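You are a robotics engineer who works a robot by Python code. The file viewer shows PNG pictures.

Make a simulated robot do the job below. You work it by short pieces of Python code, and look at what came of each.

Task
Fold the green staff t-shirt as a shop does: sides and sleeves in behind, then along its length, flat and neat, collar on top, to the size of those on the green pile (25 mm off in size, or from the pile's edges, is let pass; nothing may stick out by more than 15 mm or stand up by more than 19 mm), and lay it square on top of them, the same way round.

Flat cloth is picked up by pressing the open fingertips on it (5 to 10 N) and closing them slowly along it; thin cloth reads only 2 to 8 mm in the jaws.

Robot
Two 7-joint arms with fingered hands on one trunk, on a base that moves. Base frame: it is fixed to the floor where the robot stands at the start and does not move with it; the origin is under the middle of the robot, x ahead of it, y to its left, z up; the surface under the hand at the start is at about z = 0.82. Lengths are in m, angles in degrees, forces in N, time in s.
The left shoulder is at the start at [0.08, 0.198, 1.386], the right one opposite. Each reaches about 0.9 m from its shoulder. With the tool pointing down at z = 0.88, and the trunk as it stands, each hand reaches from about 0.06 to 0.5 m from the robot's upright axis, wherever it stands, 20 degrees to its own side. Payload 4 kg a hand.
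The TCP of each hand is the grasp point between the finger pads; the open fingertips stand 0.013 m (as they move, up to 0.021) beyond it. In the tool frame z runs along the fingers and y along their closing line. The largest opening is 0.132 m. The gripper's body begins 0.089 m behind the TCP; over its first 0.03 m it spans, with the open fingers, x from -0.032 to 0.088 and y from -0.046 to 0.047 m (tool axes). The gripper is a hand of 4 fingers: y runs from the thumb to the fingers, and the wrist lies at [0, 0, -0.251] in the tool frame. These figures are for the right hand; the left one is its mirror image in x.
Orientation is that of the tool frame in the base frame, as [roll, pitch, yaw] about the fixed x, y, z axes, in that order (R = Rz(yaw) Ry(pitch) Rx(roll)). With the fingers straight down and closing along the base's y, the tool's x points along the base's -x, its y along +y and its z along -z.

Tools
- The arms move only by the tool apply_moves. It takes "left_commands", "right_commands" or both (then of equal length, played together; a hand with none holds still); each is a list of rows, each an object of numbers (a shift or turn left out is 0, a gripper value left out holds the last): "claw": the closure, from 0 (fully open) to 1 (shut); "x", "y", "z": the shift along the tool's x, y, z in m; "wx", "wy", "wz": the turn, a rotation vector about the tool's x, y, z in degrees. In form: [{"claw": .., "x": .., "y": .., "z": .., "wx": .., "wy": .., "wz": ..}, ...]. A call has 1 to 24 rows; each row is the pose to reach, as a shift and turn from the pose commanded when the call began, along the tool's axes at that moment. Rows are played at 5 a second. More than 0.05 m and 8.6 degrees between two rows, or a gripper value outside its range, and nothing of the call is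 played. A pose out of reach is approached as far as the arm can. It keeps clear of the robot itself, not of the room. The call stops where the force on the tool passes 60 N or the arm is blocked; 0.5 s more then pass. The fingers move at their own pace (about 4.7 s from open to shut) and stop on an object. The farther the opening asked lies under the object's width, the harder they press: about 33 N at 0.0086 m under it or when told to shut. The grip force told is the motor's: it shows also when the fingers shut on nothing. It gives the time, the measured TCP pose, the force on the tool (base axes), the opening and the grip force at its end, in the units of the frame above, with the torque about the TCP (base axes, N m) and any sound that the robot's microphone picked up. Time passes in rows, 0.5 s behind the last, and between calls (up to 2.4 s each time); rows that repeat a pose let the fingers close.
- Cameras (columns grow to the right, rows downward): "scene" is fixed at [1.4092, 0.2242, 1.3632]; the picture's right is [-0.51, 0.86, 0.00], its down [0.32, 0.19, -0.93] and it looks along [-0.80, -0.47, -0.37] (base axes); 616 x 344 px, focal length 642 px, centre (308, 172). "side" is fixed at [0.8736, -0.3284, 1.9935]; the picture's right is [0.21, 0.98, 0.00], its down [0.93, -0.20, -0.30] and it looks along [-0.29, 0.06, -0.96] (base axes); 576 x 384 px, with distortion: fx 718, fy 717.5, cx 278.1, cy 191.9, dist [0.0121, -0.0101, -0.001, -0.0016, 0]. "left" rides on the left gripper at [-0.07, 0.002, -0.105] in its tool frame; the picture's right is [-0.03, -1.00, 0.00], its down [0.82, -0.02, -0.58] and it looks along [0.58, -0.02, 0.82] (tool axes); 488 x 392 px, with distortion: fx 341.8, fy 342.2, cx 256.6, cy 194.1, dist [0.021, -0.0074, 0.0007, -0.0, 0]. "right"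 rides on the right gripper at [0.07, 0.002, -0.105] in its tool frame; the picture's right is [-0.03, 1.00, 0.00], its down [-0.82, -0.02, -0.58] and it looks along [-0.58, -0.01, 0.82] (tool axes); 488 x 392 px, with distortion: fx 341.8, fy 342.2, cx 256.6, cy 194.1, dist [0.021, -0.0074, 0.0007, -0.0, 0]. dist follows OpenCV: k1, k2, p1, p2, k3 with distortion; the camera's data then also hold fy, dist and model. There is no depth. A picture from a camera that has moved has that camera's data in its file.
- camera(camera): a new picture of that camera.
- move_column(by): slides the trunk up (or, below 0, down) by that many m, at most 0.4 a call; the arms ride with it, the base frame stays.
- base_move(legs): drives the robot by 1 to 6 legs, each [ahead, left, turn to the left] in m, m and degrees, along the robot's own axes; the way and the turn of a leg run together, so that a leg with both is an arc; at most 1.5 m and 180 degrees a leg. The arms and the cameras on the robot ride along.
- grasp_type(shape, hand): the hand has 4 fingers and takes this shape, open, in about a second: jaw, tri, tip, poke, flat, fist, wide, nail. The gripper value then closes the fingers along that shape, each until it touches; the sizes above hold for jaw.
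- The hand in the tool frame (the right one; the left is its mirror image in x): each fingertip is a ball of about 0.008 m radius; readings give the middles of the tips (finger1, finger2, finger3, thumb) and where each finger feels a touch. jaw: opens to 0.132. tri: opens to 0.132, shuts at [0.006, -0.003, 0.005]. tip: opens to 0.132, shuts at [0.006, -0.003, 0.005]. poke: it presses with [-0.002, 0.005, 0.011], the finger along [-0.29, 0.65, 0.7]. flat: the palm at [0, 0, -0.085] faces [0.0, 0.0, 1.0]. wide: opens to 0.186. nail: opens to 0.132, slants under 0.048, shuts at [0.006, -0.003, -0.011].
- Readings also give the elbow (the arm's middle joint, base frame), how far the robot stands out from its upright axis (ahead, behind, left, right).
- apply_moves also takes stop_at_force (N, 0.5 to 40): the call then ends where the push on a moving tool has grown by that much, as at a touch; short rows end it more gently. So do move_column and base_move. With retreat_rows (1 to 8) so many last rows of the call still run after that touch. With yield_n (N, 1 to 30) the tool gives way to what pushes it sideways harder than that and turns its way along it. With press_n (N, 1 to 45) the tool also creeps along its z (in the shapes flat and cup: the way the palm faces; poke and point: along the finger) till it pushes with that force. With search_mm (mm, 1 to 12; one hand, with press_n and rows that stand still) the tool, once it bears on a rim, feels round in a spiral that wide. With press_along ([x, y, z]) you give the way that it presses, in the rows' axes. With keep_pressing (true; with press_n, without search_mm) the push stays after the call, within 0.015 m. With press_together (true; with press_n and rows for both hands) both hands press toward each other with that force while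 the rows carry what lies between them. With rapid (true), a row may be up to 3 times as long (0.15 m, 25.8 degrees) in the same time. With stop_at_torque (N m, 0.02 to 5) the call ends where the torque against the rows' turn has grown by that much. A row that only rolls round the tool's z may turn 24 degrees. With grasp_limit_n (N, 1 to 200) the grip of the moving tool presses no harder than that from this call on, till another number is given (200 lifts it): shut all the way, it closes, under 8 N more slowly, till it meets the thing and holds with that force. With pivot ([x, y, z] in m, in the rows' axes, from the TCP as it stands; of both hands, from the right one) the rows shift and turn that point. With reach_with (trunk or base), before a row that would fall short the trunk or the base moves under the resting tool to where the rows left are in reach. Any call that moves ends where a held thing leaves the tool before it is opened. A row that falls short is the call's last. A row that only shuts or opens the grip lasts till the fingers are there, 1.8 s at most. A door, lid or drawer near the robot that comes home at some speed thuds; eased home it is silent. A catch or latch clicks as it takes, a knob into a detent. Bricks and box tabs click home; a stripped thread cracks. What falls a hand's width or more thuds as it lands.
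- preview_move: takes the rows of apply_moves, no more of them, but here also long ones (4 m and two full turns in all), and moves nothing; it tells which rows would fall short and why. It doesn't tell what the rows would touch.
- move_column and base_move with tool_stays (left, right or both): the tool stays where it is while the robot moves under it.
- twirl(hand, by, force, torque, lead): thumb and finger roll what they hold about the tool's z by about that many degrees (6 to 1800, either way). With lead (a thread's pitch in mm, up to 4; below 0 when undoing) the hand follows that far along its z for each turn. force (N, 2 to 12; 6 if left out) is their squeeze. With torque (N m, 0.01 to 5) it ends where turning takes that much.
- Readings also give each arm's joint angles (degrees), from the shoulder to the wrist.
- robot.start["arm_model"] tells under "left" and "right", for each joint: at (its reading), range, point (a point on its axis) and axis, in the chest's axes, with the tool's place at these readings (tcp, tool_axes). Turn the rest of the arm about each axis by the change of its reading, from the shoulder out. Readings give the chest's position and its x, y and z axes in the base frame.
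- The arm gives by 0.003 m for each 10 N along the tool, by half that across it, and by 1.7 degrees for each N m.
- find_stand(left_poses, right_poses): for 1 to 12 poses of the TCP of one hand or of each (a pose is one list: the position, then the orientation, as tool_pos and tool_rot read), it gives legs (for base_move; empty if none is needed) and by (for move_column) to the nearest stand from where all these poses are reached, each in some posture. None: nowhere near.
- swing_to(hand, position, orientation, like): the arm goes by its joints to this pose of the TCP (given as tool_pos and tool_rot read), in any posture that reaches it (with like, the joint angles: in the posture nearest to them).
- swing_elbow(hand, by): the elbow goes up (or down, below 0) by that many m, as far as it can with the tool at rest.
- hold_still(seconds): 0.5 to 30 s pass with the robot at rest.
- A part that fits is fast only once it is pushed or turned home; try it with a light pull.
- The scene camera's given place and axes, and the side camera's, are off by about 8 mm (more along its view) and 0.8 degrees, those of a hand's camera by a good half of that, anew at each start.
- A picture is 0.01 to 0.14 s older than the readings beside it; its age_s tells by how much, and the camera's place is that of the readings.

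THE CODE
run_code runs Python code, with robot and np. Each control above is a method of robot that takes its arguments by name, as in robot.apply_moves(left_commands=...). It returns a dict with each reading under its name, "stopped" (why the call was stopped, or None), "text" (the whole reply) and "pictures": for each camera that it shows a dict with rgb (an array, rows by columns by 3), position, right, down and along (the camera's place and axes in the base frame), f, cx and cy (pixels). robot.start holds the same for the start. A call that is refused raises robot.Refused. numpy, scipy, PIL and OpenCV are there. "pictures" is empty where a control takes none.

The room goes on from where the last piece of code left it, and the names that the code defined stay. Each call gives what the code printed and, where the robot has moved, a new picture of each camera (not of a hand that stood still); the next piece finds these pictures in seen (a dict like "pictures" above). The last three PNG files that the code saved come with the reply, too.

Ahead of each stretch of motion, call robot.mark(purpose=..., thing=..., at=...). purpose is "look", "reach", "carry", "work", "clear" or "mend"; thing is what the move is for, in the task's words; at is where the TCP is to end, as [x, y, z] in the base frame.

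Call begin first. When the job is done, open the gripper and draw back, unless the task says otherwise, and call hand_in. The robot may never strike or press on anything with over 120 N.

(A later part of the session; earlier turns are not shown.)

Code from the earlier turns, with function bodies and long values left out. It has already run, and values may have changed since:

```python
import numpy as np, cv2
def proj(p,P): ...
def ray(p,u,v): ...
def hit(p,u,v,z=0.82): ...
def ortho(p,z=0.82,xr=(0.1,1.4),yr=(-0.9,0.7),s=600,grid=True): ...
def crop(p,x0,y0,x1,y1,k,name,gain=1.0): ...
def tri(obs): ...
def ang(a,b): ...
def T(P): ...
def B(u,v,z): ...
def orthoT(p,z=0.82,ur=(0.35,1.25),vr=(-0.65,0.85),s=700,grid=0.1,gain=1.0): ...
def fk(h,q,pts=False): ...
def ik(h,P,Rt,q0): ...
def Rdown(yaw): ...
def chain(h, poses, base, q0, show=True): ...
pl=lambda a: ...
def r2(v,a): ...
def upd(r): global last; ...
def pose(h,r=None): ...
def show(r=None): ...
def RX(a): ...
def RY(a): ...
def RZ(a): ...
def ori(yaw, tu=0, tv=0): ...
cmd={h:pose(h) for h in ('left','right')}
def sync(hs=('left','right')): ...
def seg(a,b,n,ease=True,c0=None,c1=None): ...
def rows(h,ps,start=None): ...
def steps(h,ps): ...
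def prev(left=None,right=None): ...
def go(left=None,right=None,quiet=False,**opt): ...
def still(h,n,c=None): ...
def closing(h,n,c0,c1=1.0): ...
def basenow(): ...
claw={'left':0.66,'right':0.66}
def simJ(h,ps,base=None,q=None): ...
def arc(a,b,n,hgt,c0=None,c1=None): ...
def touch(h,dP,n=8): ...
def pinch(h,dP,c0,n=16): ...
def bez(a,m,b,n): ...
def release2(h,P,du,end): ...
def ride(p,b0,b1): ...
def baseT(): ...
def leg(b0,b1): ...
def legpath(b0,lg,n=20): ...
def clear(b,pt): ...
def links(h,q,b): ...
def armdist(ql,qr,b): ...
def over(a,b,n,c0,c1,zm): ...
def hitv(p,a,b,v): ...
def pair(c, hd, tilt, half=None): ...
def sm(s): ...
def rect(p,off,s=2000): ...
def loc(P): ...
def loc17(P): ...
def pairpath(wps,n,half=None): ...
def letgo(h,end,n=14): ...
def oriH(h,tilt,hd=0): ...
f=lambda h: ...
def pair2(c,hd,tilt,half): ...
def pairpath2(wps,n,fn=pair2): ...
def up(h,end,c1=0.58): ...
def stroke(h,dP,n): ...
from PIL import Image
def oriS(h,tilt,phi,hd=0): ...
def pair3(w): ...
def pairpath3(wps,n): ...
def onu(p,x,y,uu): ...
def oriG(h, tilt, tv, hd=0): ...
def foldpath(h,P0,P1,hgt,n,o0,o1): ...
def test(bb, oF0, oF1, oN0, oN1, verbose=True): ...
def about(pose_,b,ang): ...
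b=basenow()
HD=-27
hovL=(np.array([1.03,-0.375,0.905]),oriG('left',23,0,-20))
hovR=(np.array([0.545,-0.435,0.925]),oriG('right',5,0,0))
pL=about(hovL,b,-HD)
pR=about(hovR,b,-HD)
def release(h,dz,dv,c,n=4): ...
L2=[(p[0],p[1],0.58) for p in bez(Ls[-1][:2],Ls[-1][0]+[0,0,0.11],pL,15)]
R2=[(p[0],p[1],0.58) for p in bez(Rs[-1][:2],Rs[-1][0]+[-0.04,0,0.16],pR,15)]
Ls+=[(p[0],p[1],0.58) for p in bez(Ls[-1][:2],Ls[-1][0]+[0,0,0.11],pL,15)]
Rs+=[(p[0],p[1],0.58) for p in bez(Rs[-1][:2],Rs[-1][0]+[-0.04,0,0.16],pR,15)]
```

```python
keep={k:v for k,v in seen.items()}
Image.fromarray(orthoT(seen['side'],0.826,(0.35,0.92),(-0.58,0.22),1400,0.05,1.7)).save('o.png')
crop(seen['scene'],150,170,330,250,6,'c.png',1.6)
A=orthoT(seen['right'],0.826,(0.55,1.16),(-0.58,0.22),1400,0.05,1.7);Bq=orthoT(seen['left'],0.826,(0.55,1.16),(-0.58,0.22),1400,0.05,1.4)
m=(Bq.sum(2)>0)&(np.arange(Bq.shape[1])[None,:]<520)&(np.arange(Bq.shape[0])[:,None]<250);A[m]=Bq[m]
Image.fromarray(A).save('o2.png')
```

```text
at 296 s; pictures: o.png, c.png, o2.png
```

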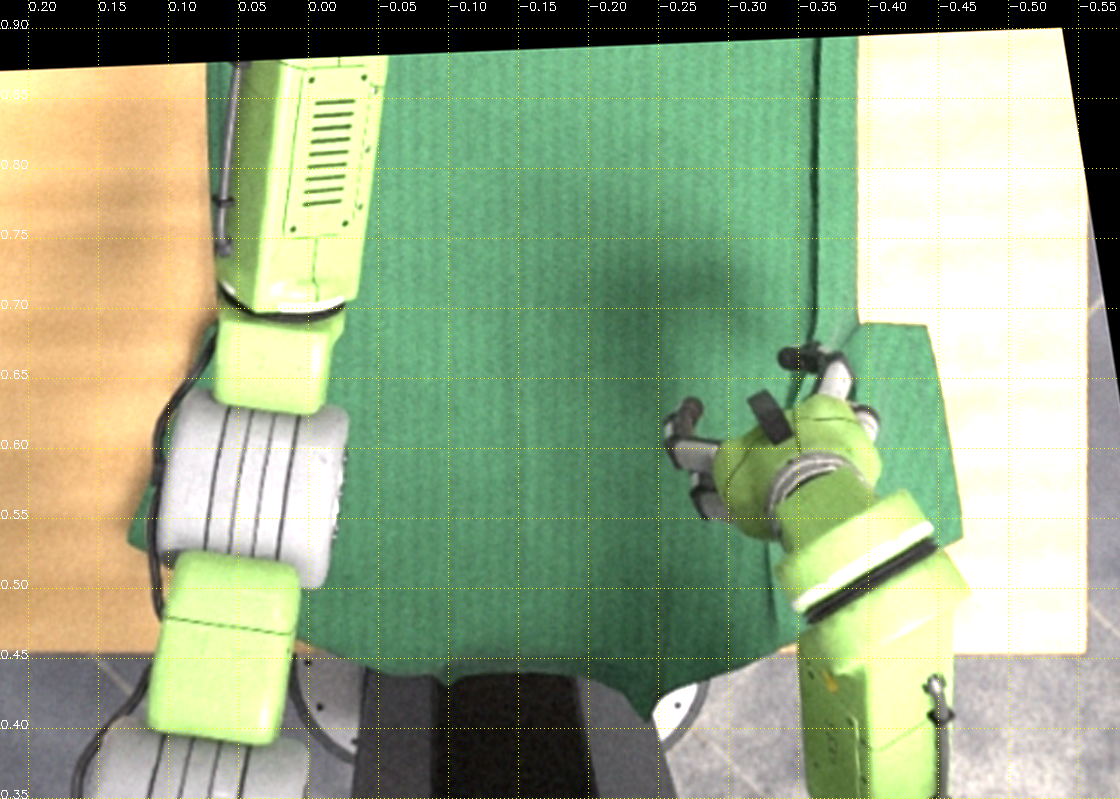

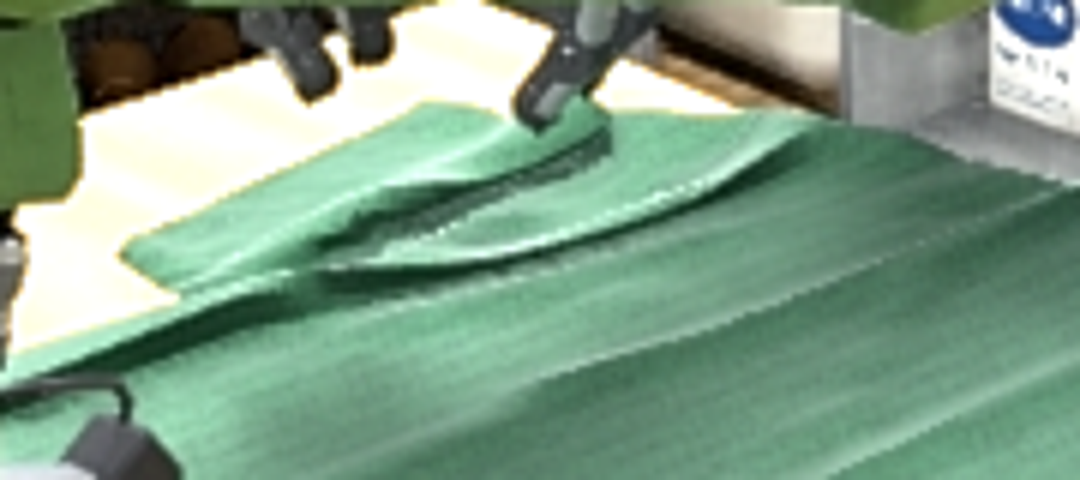

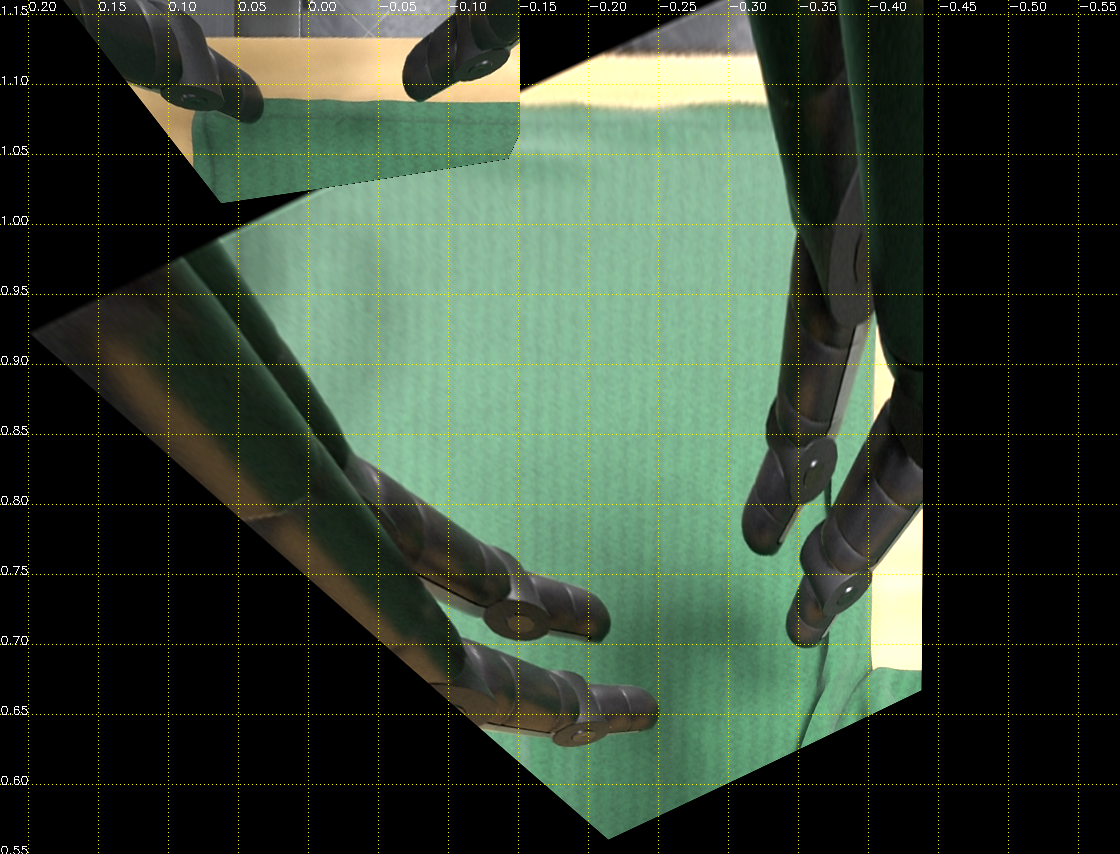

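```python
r=upd(robot.base_move(legs=[[0,0,-27]]));sync();show()
```

```text
t 298.1 stopped None
base [ 0.313 -0.159] -27.6 chest z 1.3148
left [1.0295, -0.3829, 0.9036] z [ 0.36  -0.139 -0.923] x [ 0.865 -0.321  0.386] F [ 0.853 -0.503 -0.2  ] w 0.0541 g 0.1 q [-8.0, 42.4, 4.7, 55.9, 144.9, 97.0, 75.5]
right [0.5435, -0.4395, 0.9249] z [ 0.087 -0.002 -0.996] x [-0.996  0.008 -0.087] F [ 1.096 -0.647 -0.2  ] w 0.0542 g 0.1 q [-10.3, -45.7, 60.9, 106.8, 111.1, 159.8, 3.6]
at 298 s; pictures: scene, right, left, side
```

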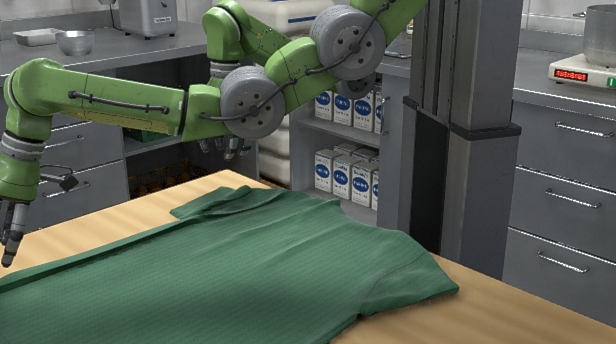

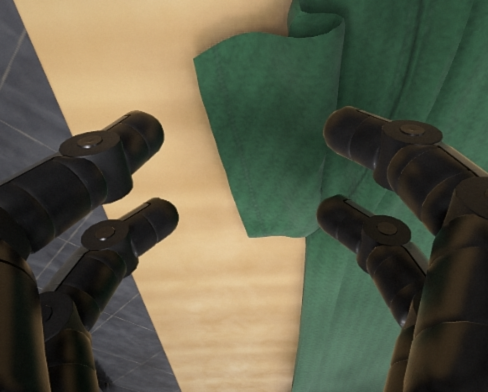

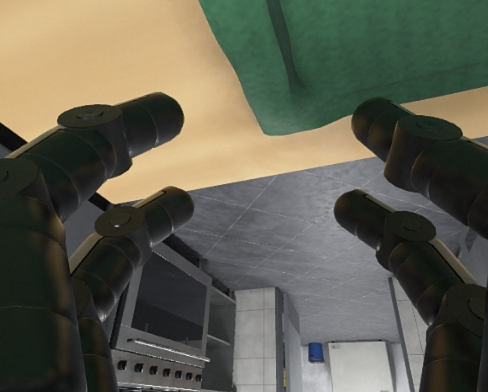

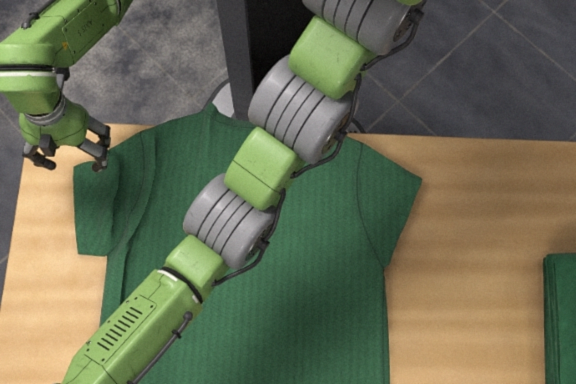

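```python
Image.fromarray(orthoT(seen['right'],0.826,(0.45,0.85),(-0.58,-0.24),2200,0.05,1.6)).save('o.png')
Image.fromarray(orthoT(seen['left'],0.826,(0.95,1.16),(-0.5,-0.22),3000,0.05,1.5)).save('o2.png')
Image.fromarray(orthoT(seen['side'],0.826,(0.35,0.92),(-0.58,0.22),1400,0.05,1.7)).save('o3.png')
```

```text
at 298 s; pictures: o.png, o2.png, o3.png
```

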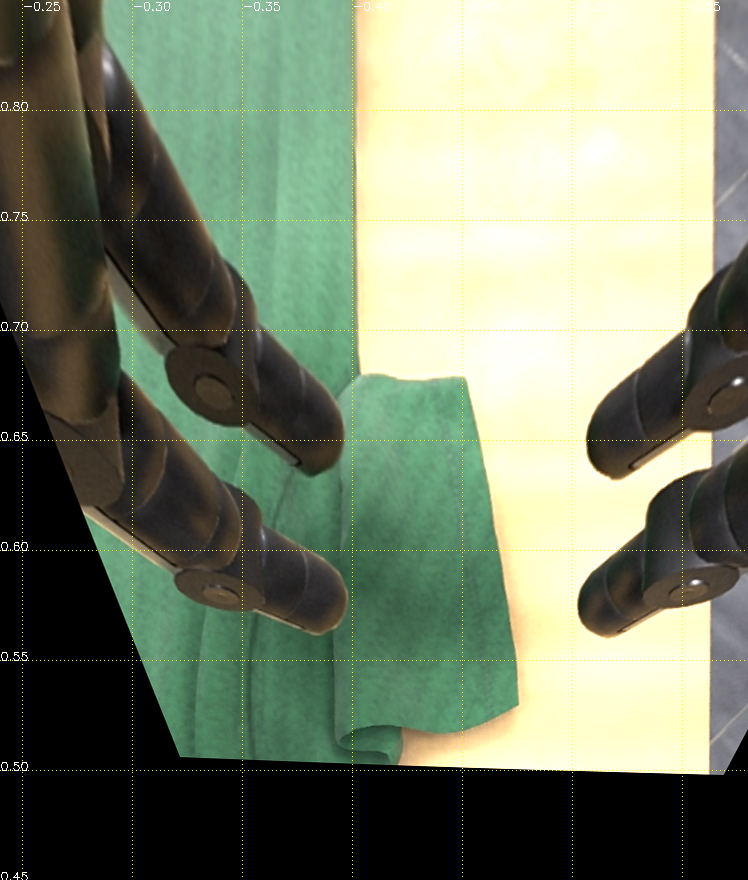

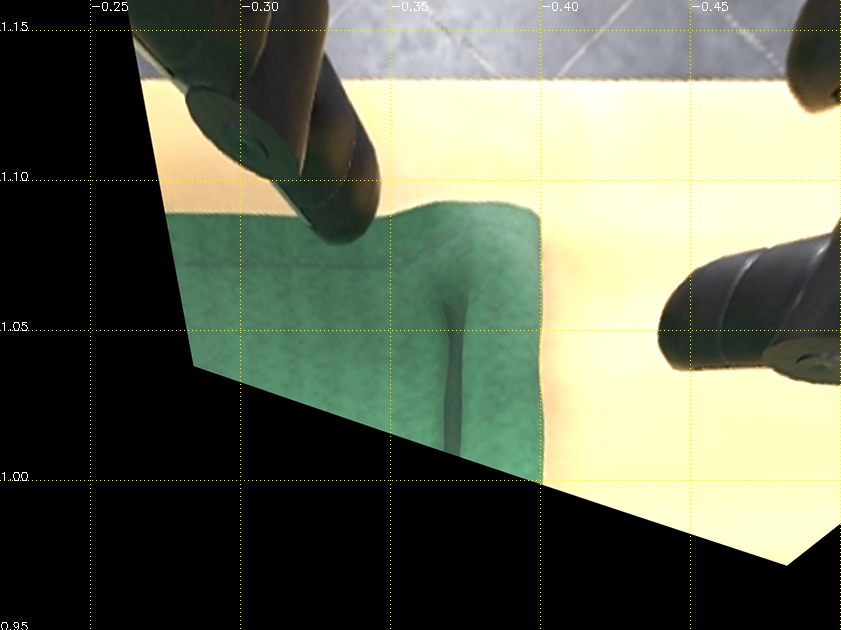

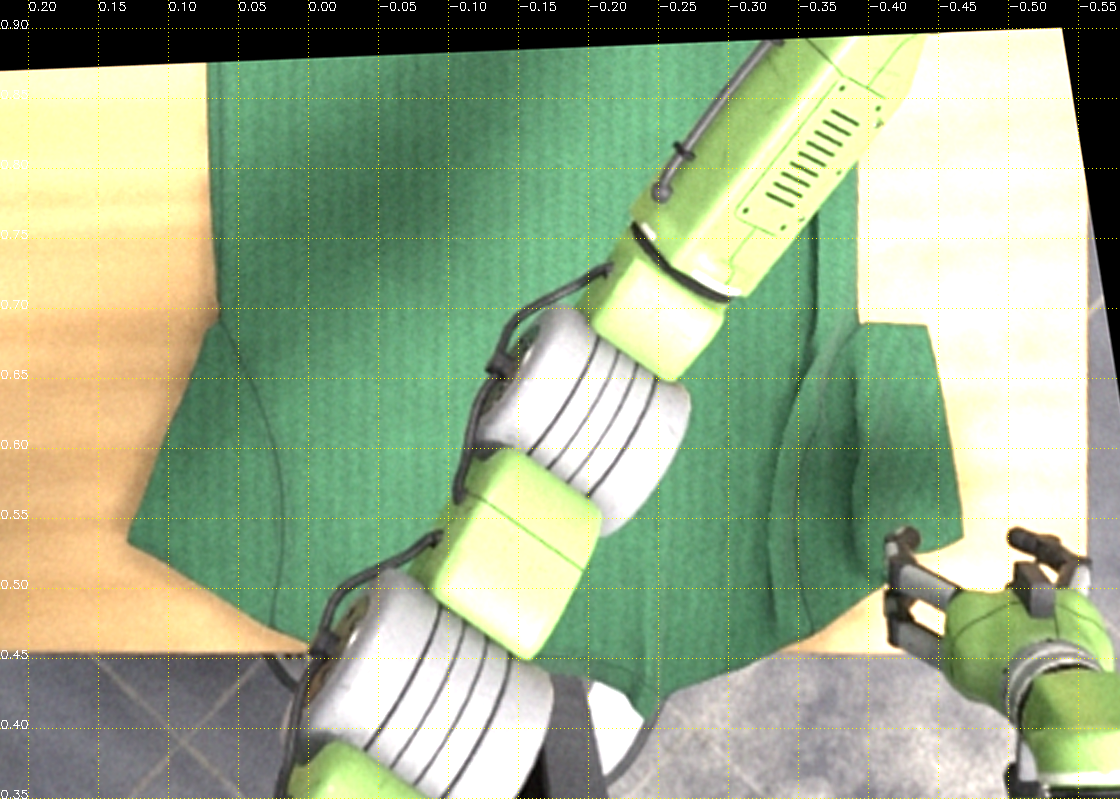

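```python
gL=(np.array([1.056,-0.386,0.853]),oriG('left',25,0,-20));gR=(np.array([0.570,-0.453,0.846]),oriG('right',0,0,0))
robot.mark(purpose='reach',thing='green staff t-shirt, right hem corner and right sleeve',at=B(1.058,-0.386,0.846).tolist())
Ls=[(p[0],p[1],0.60) for p in bez(cmd['left'],[1.052,-0.385,0.90],gL,7)]
Rs=[(p[0],p[1],0.67) for p in bez(cmd['right'],[0.57,-0.453,0.92],gR,7)]
print(np.round(simJ('left',Ls)[-1],1),np.round(simJ('right',Rs)[-1],1))
r=go(Ls,Rs)
r=go(touch('left',np.array([0,0,-0.005]),8),touch('right',np.array([0,0,-0.006]),8),press_n=7)
```

```text
[ -7.3  51.5  -4.4  41.5 151.6  76.3  85.    0. ] [-10.2 -29.5  43.4  98.3 120.6 147.1  13.2   0. ]
t 299.9 stopped None
base [ 0.313 -0.159] -27.6 chest z 1.3134
left [1.0554, -0.386, 0.8528] z [ 0.399 -0.143 -0.906] x [ 0.851 -0.309  0.424] F [0.35  1.846 2.   ] w 0.0525 g 0.1 q [-7.2, 49.7, -3.2, 44.0, 150.9, 78.1, 84.2]
right [0.5704, -0.4529, 0.846] z [-0.005  0.002 -1.   ] x [-1.    -0.003  0.005] F [ 0.671 -2.202  0.5  ] w 0.0432 g 0.1 q [-10.7, -36.5, 55.3, 90.6, 125.1, 141.2, 18.2]
left synced, off 0.0066 0.2
right synced, off 0.0043 0.3
t 301.8 stopped None
base [ 0.313 -0.159] -27.6 chest z 1.3135
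left [1.0591, -0.3882, 0.8426] z [ 0.4   -0.146 -0.905] x [ 0.851 -0.307  0.426] F [-0.352  1.768  6.3  ] w 0.0541 g 0.1 q [-7.1, 53.6, -5.8, 38.2, 152.8, 72.6, 86.6]
right [0.5698, -0.4527, 0.8357] z [-0.     0.005 -1.   ] x [-1.    -0.003  0.   ] F [ 0.939 -2.443  7.   ] w 0.0427 g 0.1 q [-10.4, -35.3, 52.6, 90.8, 127.3, 138.6, 19.9]
at 302 s; pictures: scene, right, left, side
```

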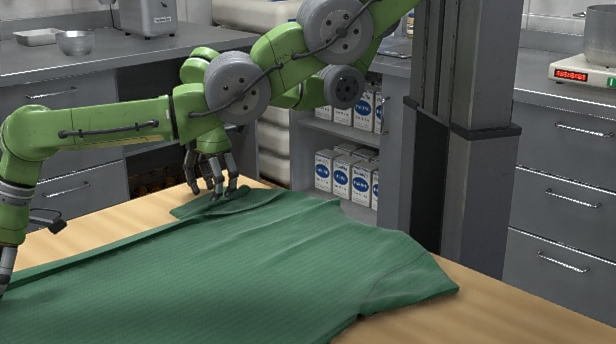

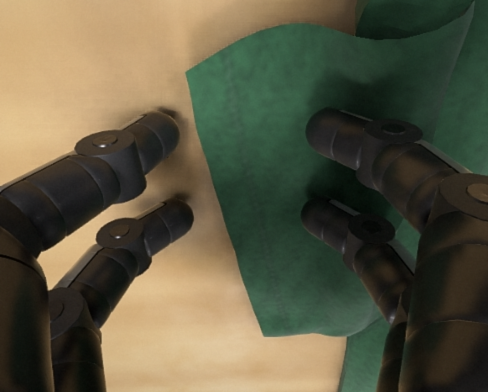

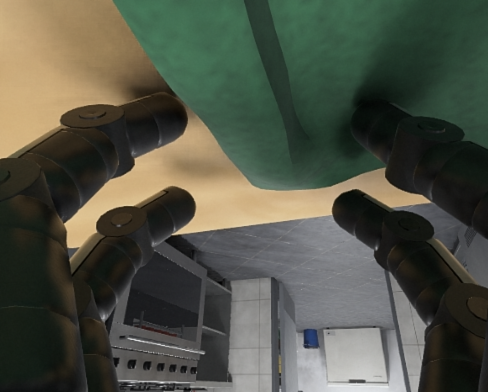

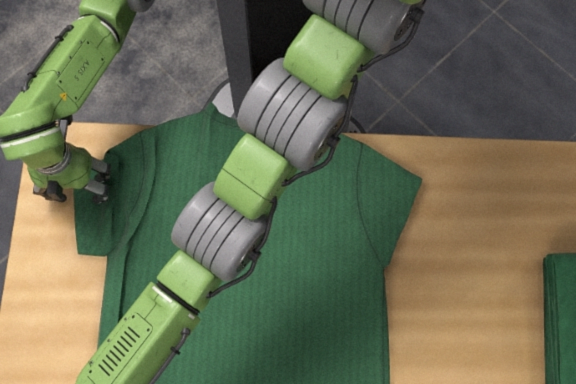

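```python
r=go(closing('left',12,0.60)+still('left',3,1.0),closing('right',12,0.67)+still('right',3,1.0),press_n=7)
```

```text
left synced, off 0.0041 0.3
right synced, off 0.0033 0.4
t 308.5 stopped None
base [ 0.313 -0.159] -27.6 chest z 1.3135
left [1.0624, -0.3889, 0.8404] z [ 0.404 -0.144 -0.903] x [ 0.849 -0.31   0.429] F [ 0.609 -0.359  8.2  ] w 0.0115 g 33.0 q [-7.1, 55.6, -6.9, 35.5, 153.2, 70.2, 87.6]
right [0.5699, -0.4533, 0.8325] z [ 0.003 -0.002 -1.   ] x [-1.    -0.003 -0.003] F [ 1.017 -3.146  6.8  ] w 0.0102 g 32.4 q [-10.5, -35.0, 51.5, 91.4, 128.0, 137.3, 20.8]
at 309 s; pictures: scene, right, left, side
```

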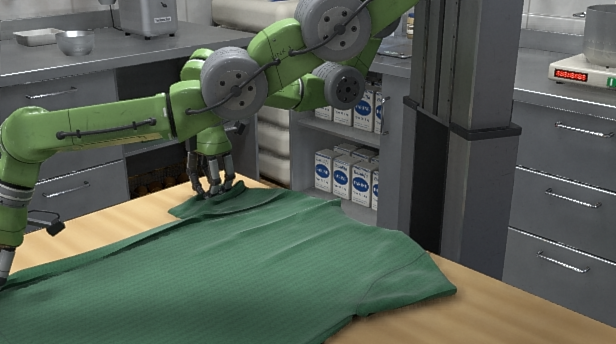

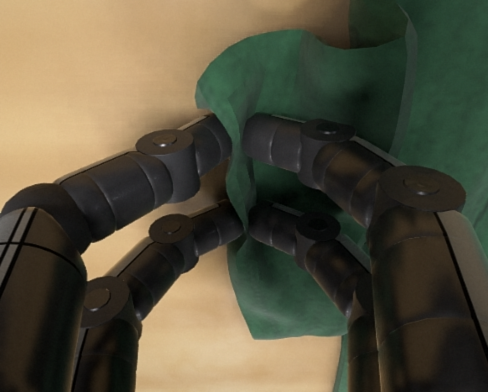

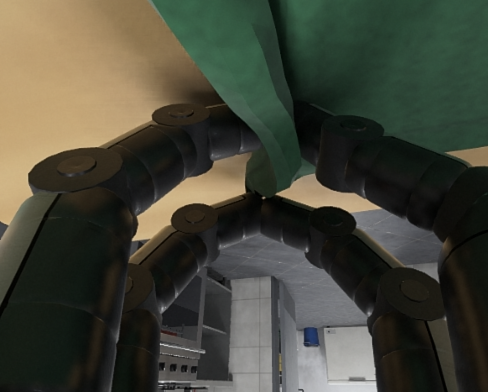

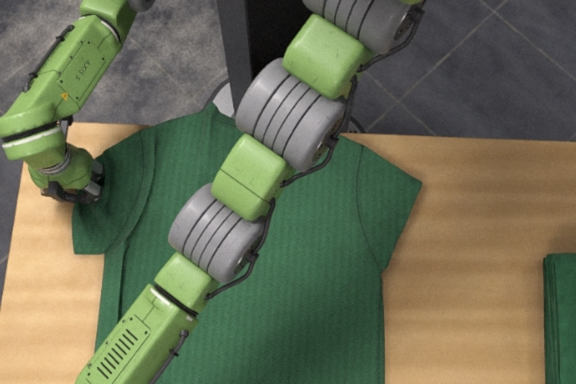

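```python
def foldpath(h,P0,P1,hgt,n,o0,o1,ofast=1.0):
    out=[]
    for i in range(1,n+1):
        s=sm(i/n);a=np.pi*s
        k=(1-np.cos(a))/2*0.7+0.3*s
        P=np.array(P0)*(1-k)+np.array(P1)*k+[0,0,hgt*max(np.sin(a),0)]
        so=np.array([1-(1-s)**ofast,s,s])
        o=np.array(o0)*(1-so)+np.array(o1)*so
        out.append((P,oriG(h,*o),None))
    return out
Ls=foldpath('left',cmd['left'][0],[1.063,-0.250,0.858],0.06,20,(25.5,0,-20),(20,-8,-12))
Rs=foldpath('right',cmd['right'][0],[0.585,-0.150,0.858],0.125,20,(0,0,0),(20,10,0),2.5)
b=basenow();JL=simJ('left',Ls);JR=simJ('right',Rs)
print(np.round(JL[1::3],0));print(np.round(JR[1::2],0));print(np.round([armdist(a[:7],c[:7],b) for a,c in zip(JL,JR)],3))
prev(Ls,Rs)
```

```text
[[ -7.  54.  -6.  38. 153.  73.  86.   0.]
 [ -5.  49.  -1.  46. 151.  83.  82.   0.]
 [ -3.  44.   4.  53. 150.  93.  76.   0.]
 [  1.  40.   7.  59. 149.  99.  71.   0.]
 [  5.  37.   7.  61. 151. 100.  69.   0.]
 [  7.  36.   6.  61. 154.  98.  70.   0.]
 [  8.  36.   5.  59. 156.  95.  71.   0.]]
[[-10. -37.  54.  94. 128. 140.  20.   0.]
 [-12. -41.  57. 100. 127. 143.  20.   0.]
 [-17. -45.  61. 106. 126. 146.  23.   0.]
 [-26. -47.  62. 112. 124. 149.  31.   0.]
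 [-39. -44.  59. 115. 121. 149.  42.   0.]
 [-51. -38.  53. 116. 120. 146.  55.   0.]
 [-60. -32.  44. 116. 123. 139.  69.   0.]
 [-65. -27.  36. 115. 128. 129.  80.   0.]
 [-67. -25.  30. 113. 133. 120.  89.   0.]
 [-68. -23.  27. 112. 137. 114.  93.   0.]]
[0.31  0.312 0.312 0.311 0.305 0.296 0.283 0.268 0.251 0.233 0.216 0.201 0.188 0.179 0.173 0.17  0.17  0.171 0.173 0.176]
left max step [0.013 0.801]
right max step [0.028 2.015]
every row is in reach
left fingertips at the last pose, as now bent (base frame): [[0.949, -0.505, 0.847], [0.98, -0.518, 0.858], [0.983, -0.511, 0.858], [0.956, -0.492, 0.843]]
right fingertips at the last pose, as now bent (base frame): [[0.517, -0.279, 0.849], [0.549, -0.29, 0.861], [0.546, -0.304, 0.857], [0.513, -0.294, 0.845]]
at 313 s; pictures: scene, side
```

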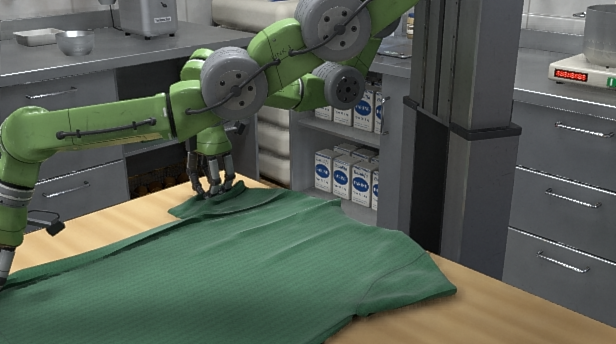

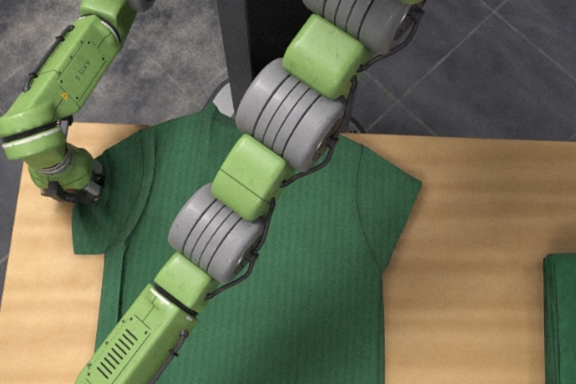

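```python
Rs=foldpath('right',cmd['right'][0],[0.585,-0.150,0.860],0.13,20,(0,0,0),(24,13,0),2.2)
robot.mark(purpose='work',thing='green staff t-shirt, right side and sleeve folded in',at=B(0.585,-0.145,0.855).tolist())
r=go(Ls,Rs)
```

```text
left synced, off 0.0047 0.4
t 319.7 stopped None
base [ 0.313 -0.159] -27.6 chest z 1.314
left [1.0621, -0.2494, 0.8534] z [ 0.301 -0.196 -0.933] x [ 0.931 -0.15   0.332] F [-0.349  1.356  2.3  ] w 0.0077 g 14.3 q [7.8, 35.2, 5.3, 59.3, 156.3, 94.9, 70.5]
right [0.5867, -0.1494, 0.8571] z [ 0.404  0.207 -0.891] x [-0.915  0.09  -0.394] F [ 0.228 -1.284  0.3  ] w 0.0102 g 33.2 q [-68.9, -24.3, 21.6, 116.4, 140.0, 105.9, 99.4]
at 320 s; pictures: scene, right, left, side
```

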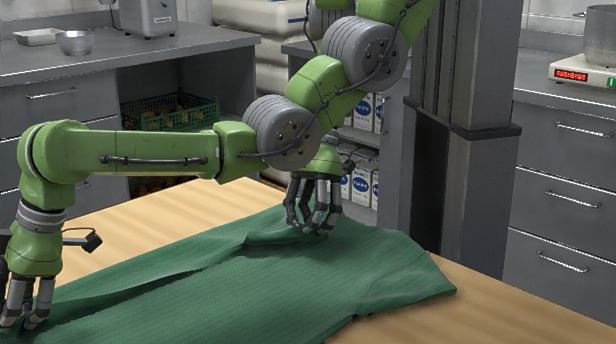

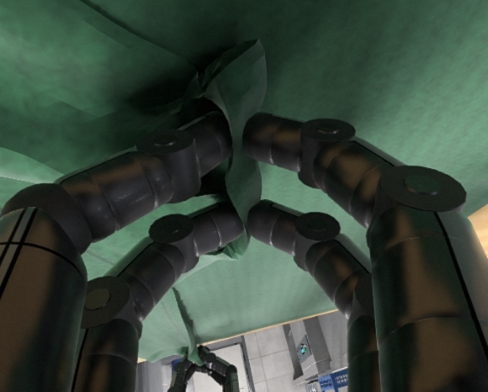

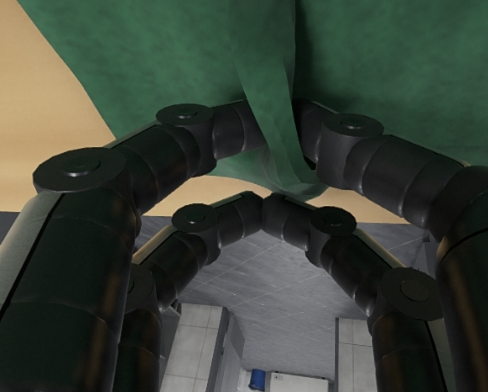

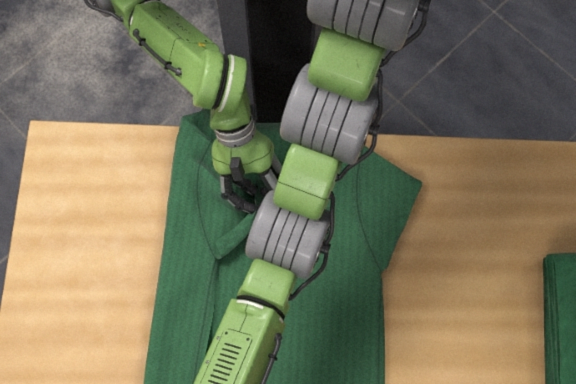

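```python
Image.fromarray(orthoT(seen['side'],0.83,(0.35,0.92),(-0.45,0.2),1700,0.05,1.7)).save('o3.png')
Image.fromarray(orthoT(seen['left'],0.83,(0.95,1.16),(-0.4,-0.12),3000,0.05,1.5)).save('o2.png')
crop(seen['scene'],0,170,400,344,3,'c.png',1.6)
```

```text
at 320 s; pictures: o3.png, o2.png, c.png
```

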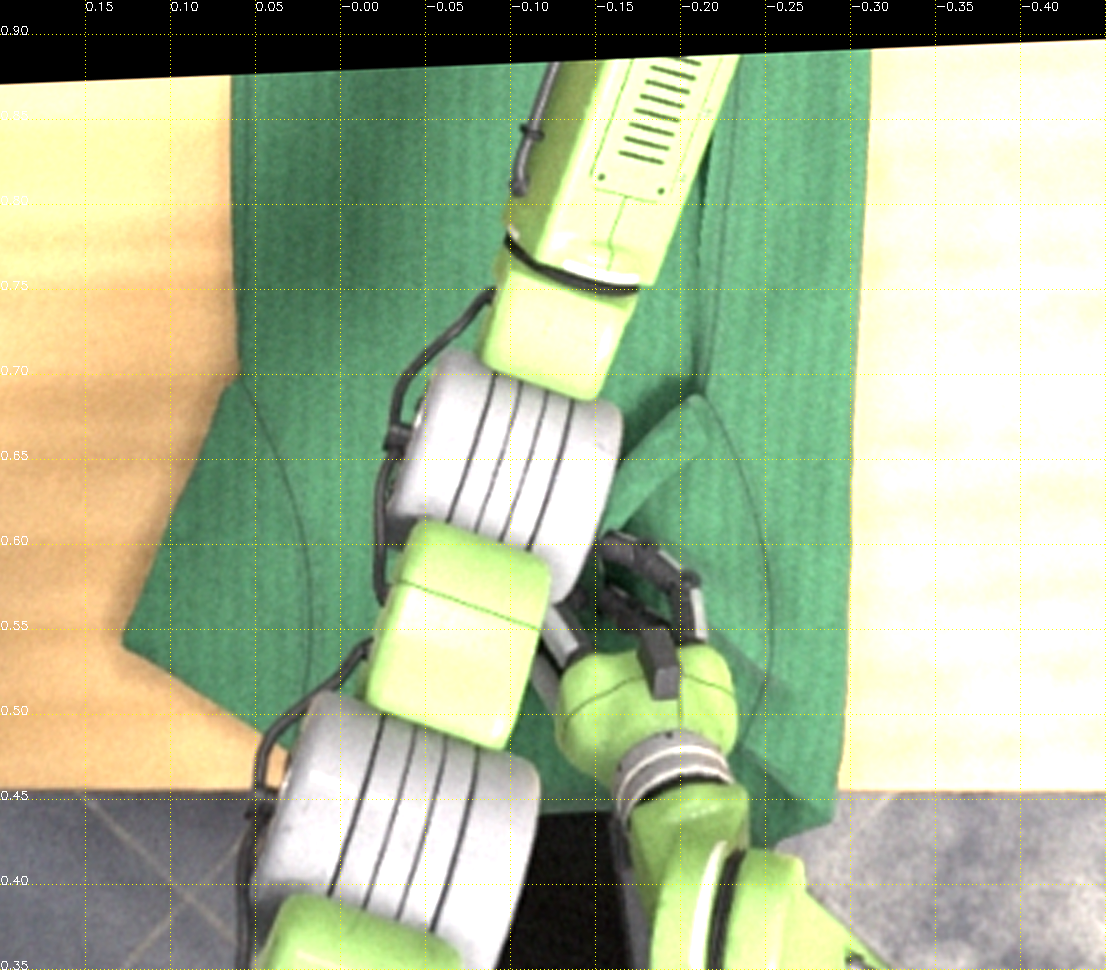

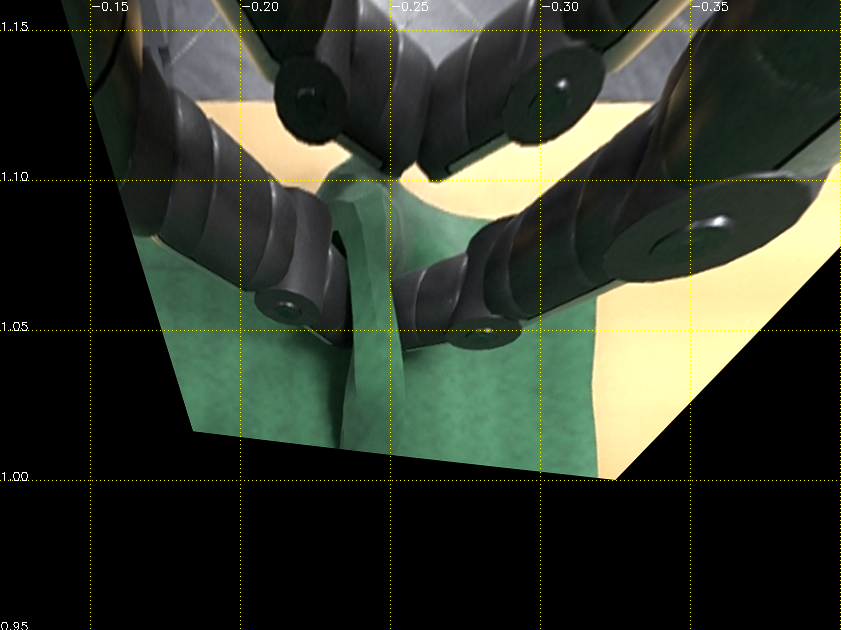

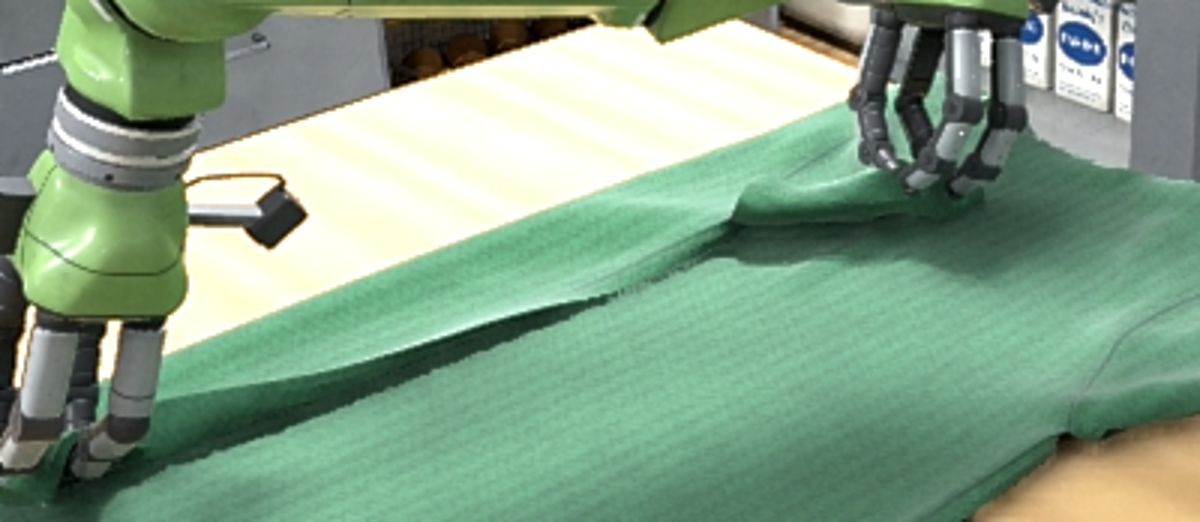

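```python
Image.fromarray(orthoT(robot.start['pictures']['side'],0.824,(0.38,0.92),(-0.58,0.25),1400,0.05,1.5)).save('o.png')
Image.fromarray(orthoT(seen['side'],0.832,(0.40,0.90),(-0.34,-0.12),2400,0,2.2)).save('o2.png')
```

```text
at 320 s; pictures: o.png, o2.png
```

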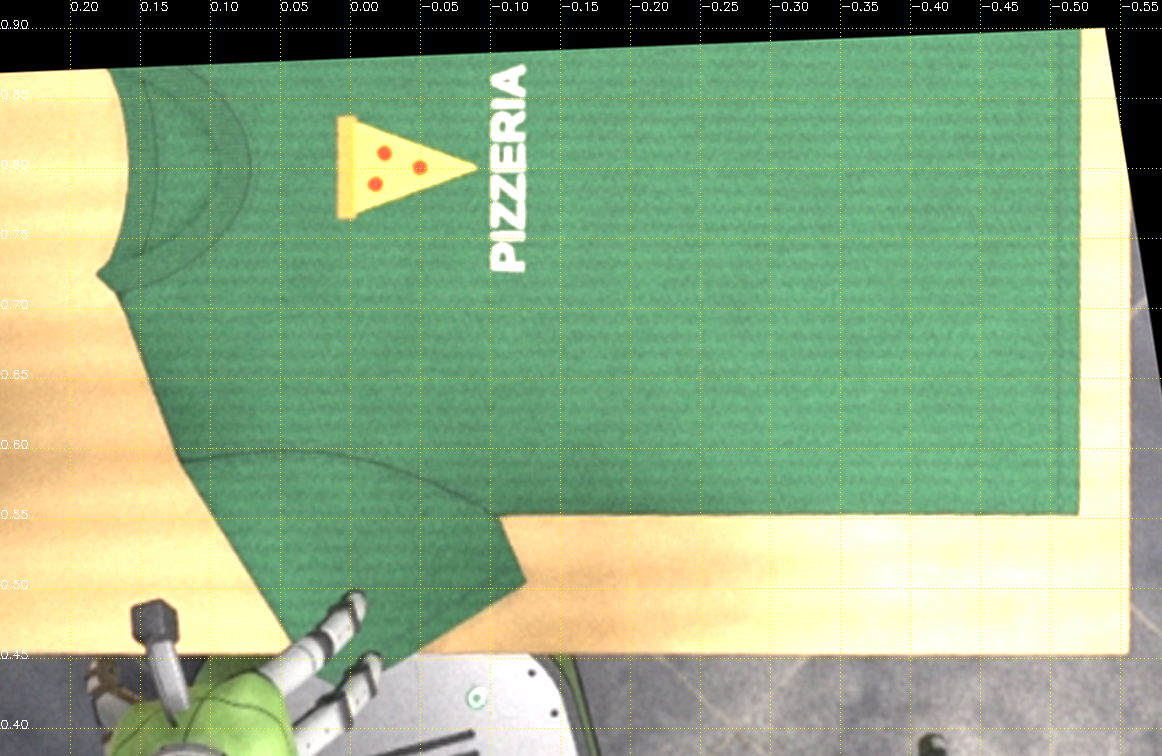

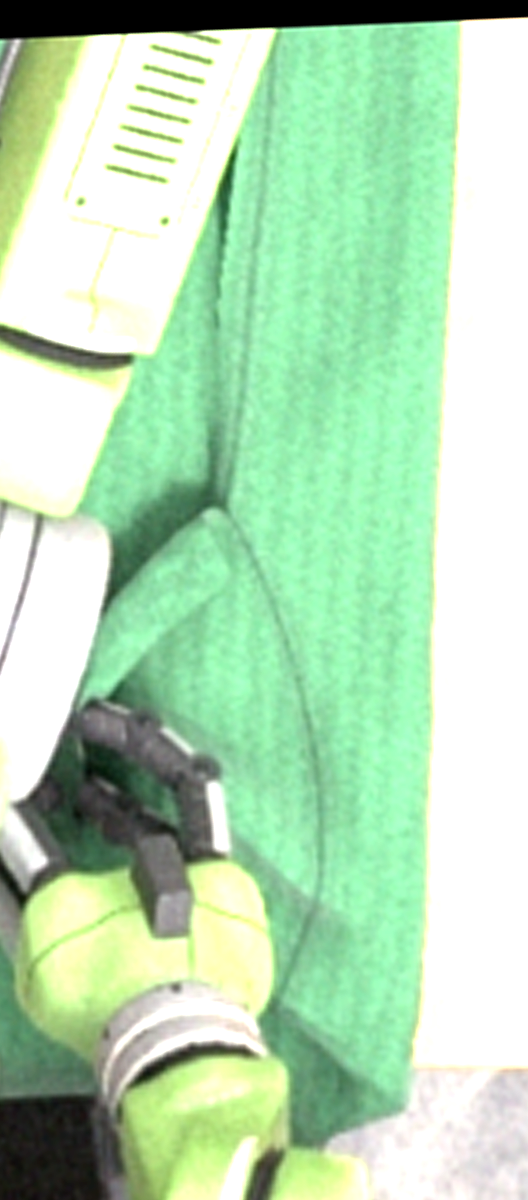

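```python
def way(h,wps):
    # wps: (n rows, P, (tilt,tv,hd) or None, claw)
    cur=cmd[h];c=claw[h];out=[]
    for n,P,o,c1 in wps:
        R=cur[1] if o is None else (oriG(h,*o) if len(o)==3 and np.ndim(o)==1 else o)
        nxt=(np.array(P,float),R);out+=seg(cur,nxt,n,False,c,c1);cur=nxt;c=c1
    return out
print(claw)
Ls=way('left',[(4,[1.062,-0.214,0.855],(19,-8,-10),1.0)])
Rs=way('right',[(4,[0.587,-0.148,0.857],None,1.0)])
r=go(Ls,Rs)
```

```text
{'left': 1.0, 'right': 1.0}
t 325.2 stopped None
base [ 0.313 -0.159] -27.6 chest z 1.314
left [1.0621, -0.2144, 0.8548] z [ 0.3   -0.193 -0.934] x [ 0.938 -0.116  0.326] F [ 1.199 -1.447  0.   ] w 0.0077 g 13.9 q [11.3, 32.3, 6.9, 62.4, 156.1, 97.8, 67.9]
right [0.5886, -0.1476, 0.8541] z [ 0.404  0.207 -0.891] x [-0.915  0.09  -0.394] F [ 0.302 -1.574 -0.8  ] w 0.0102 g 33.2 q [-68.9, -23.8, 21.3, 115.7, 140.3, 105.2, 99.7]
at 326 s; pictures: scene, right, left, side
```

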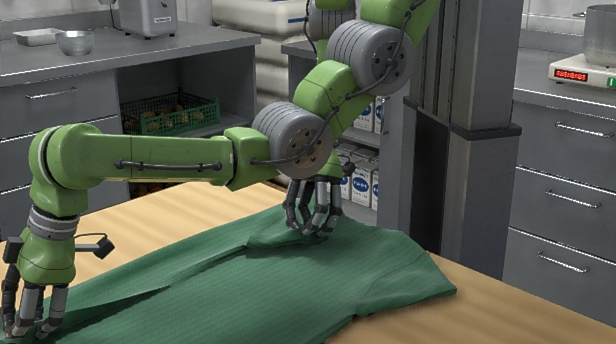

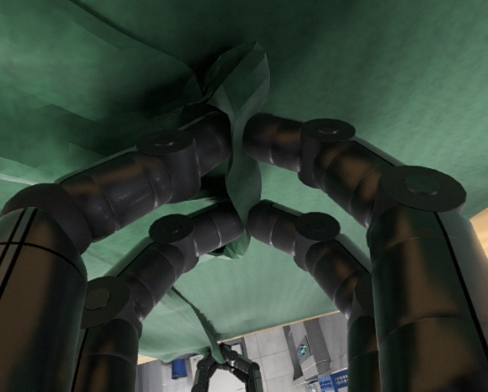

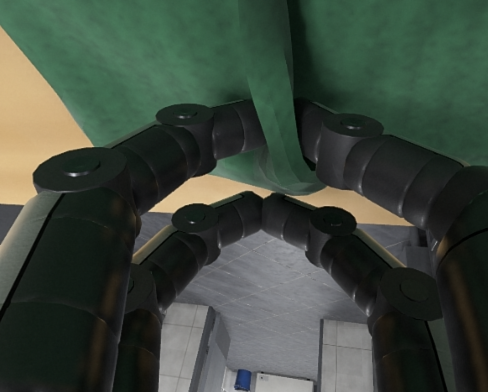

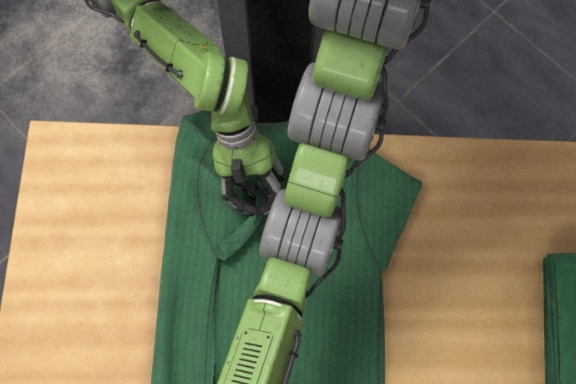

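```python
print(np.round(T(hit(seen['left'],0,28,0.83)),3),np.round(T(hit(seen['left'],90,140,0.83)),3),[np.round(T(hit(seen['side'],x,y,0.83)),3) for x,y in [(152,382),(160,270),(176,130)]])
b=basenow();ROT=27-b[2]
hovR=(np.array([1.03,0.055,0.905]),oriG('right',23,0,20));hovL=(np.array([0.54,0.09,0.925]),oriG('left',5,0,0))
pL=about(hovL,b,-ROT);pR=about(hovR,b,-ROT);print(pL[0],pR[0])
L1=way('left',[(6,[1.062,-0.20,0.859],(19,-6,-10),0.72),(4,[1.062,-0.165,0.864],(19,-6,-10),0.70),(3,[1.055,-0.15,0.905],(19,-3,-12),0.68)])
R1=way('right',[(6,[0.590,-0.133,0.859],(24,12,0),0.72),(4,[0.61,-0.095,0.863],(24,12,0),0.70),(3,[0.605,-0.11,0.905],(24,12,0),0.68)])
JL=simJ('left',L1);JR=simJ('right',R1)
print(np.round([armdist(a[:7],c[:7],b) for a,c in zip(JL,JR)],3));print(np.round(JR[-4:],0))
L2=[(p[0],p[1],0.66) for p in bez(L1[-1][:2],[1.02,-0.13,0.97],pL,18)]
R2=[(p[0],p[1],0.60) for p in bez(R1[-1][:2],[0.62,-0.45,0.96],pR,18)]
JL2=simJ('left',L2,None,JL[-1,:7]);JR2=simJ('right',R2,None,JR[-1,:7])
print(np.round([armdist(a[:7],c[:7],b) for a,c in zip(JL2,JR2)],3));print(np.round(JL2[2::3],0));print(np.round(JR2[2::3],0))
print(steps('left',L1+L2),steps('right',R1+R2))
```

```text
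[ 1.012 -0.303  0.83 ] [ 1.066 -0.3    0.83 ] [array([ 0.889, -0.299,  0.83 ]), array([ 0.711, -0.303,  0.83 ]), array([ 0.464, -0.297,  0.83 ])]
[ 0.647 -0.196  0.925] [ 0.902 -0.615  0.905]
[0.194 0.191 0.188 0.185 0.182 0.18  0.17  0.16  0.151 0.142 0.14  0.138 0.137]
[[-74. -14.  23. 107. 135. 110. 101.   0.]
 [-73. -15.  24. 109. 134. 113.  99.   0.]
 [-73. -16.  26. 110. 132. 116.  96.   0.]
 [-72. -17.  29. 111. 130. 120.  94.   0.]]
[0.151 0.169 0.189 0.211 0.234 0.26  0.287 0.315 0.338 0.347 0.343 0.347 0.355 0.344 0.33  0.315 0.301 0.29 ]
[[ 16.  25.  18.  71. 143. 120.  45.   0.]
 [ 16.  19.  25.  76. 136. 132.  31.   0.]
 [ 13.   5.  38.  81. 125. 147.  14.   0.]
 [  7. -17.  55.  87. 115. 158.   1.   0.]
 [ -4. -37.  62.  99. 110. 162.   1.   0.]
 [-18. -46.  59. 110. 108. 162.   9.   0.]]
[[-61. -25.  32. 118. 131. 124.  84.   0.]
 [-40. -28.  36. 119. 133. 128.  68.   0.]
 [-21. -20.  39. 108. 134. 130.  55.   0.]
 [-11.  -3.  34.  91. 137. 125.  55.   0.]
 [ -8.  18.  24.  72. 141. 112.  64.   0.]
 [ -7.  38.  12.  52. 145.  97.  75.   0.]]
(np.float64(0.03647124121261824), np.float64(3.1266101252976615)) (np.float64(0.040720124391049786), np.float64(2.523514486413953))
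at 326 s; pictures: none, as the robot has not moved
```

```python
hovL=(np.array([0.53,0.09,0.925]),oriG('left',10,0,0));pL=about(hovL,b,-ROT)
L1=way('left',[(6,[1.062,-0.20,0.859],(19,-6,-10),0.72),(3,[1.062,-0.165,0.864],(19,-6,-10),0.70),(2,[1.06,-0.125,0.895],(19,-3,-12),0.68),(3,[1.03,-0.06,0.93],(19,0,-15),0.68)])
R1=way('right',[(6,[0.590,-0.134,0.858],(24,12,0),0.72),(3,[0.596,-0.124,0.860],(24,13,0),0.70),(3,[0.61,-0.098,0.863],(25,15,0),0.70),(2,[0.605,-0.105,0.90],(25,15,0),0.68)])
JL=simJ('left',L1);JR=simJ('right',R1)
print(np.round([armdist(a[:7],c[:7],b) for a,c in zip(JL,JR)],3));print(np.round(JR[-3:],0))
L2=[(p[0],p[1],0.66) for p in bez(L1[-1][:2],[0.92,0.0,0.97],pL,18)]
R2=[(p[0],p[1],0.60) for p in bez(R1[-1][:2],[0.62,-0.45,0.96],pR,18)]
JL2=simJ('left',L2,None,JL[-1,:7]);JR2=simJ('right',R2,None,JR[-1,:7])
print(np.round([armdist(a[:7],c[:7],b) for a,c in zip(JL2,JR2)],3));print(np.round(JL2[2::3],0))
print(steps('left',L1+L2),steps('right',R1+R2))
prev(L1+L2[1::2],R1+R2[1::2])
```

```text
[0.194 0.191 0.189 0.186 0.183 0.181 0.179 0.177 0.175 0.17  0.164 0.157 0.152 0.149]
[[-72. -16.  21. 110. 140. 105. 104.   0.]
 [-72. -17.  24. 111. 137. 109. 101.   0.]
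 [-72. -18.  26. 113. 135. 114.  98.   0.]]
[0.163 0.181 0.203 0.228 0.257 0.288 0.322 0.355 0.373 0.381 0.376 0.377 0.385 0.381 0.359 0.338 0.319 0.304]
[[ 26.  13.  27.  82. 137. 133.  25.   0.]
 [ 27.   2.  36.  87. 130. 144.  10.   0.]
 [ 25. -14.  49.  93. 123. 154.  -3.   0.]
 [ 18. -32.  56. 104. 118. 158.  -8.   0.]
 [  2. -42.  51. 117. 116. 157.   0.   0.]
 [-17. -42.  43. 125. 114. 157.  13.   0.]]
(np.float64(0.03348376245777242), np.float64(2.8070168436103624)) (np.float64(0.04105297535253261), np.float64(2.5897384212956607))
left max step [0.067 5.614]
right max step [0.082 5.179]
every row is in reach
left fingertips at the last pose, as now bent (base frame): [[0.562, -0.327, 0.919], [0.574, -0.361, 0.925], [0.584, -0.357, 0.926], [0.577, -0.322, 0.917]]
right fingertips at the last pose, as now bent (base frame): [[0.715, -0.805, 0.892], [0.737, -0.83, 0.906], [0.726, -0.841, 0.905], [0.703, -0.816, 0.891]]
at 330 s; pictures: scene, side
```

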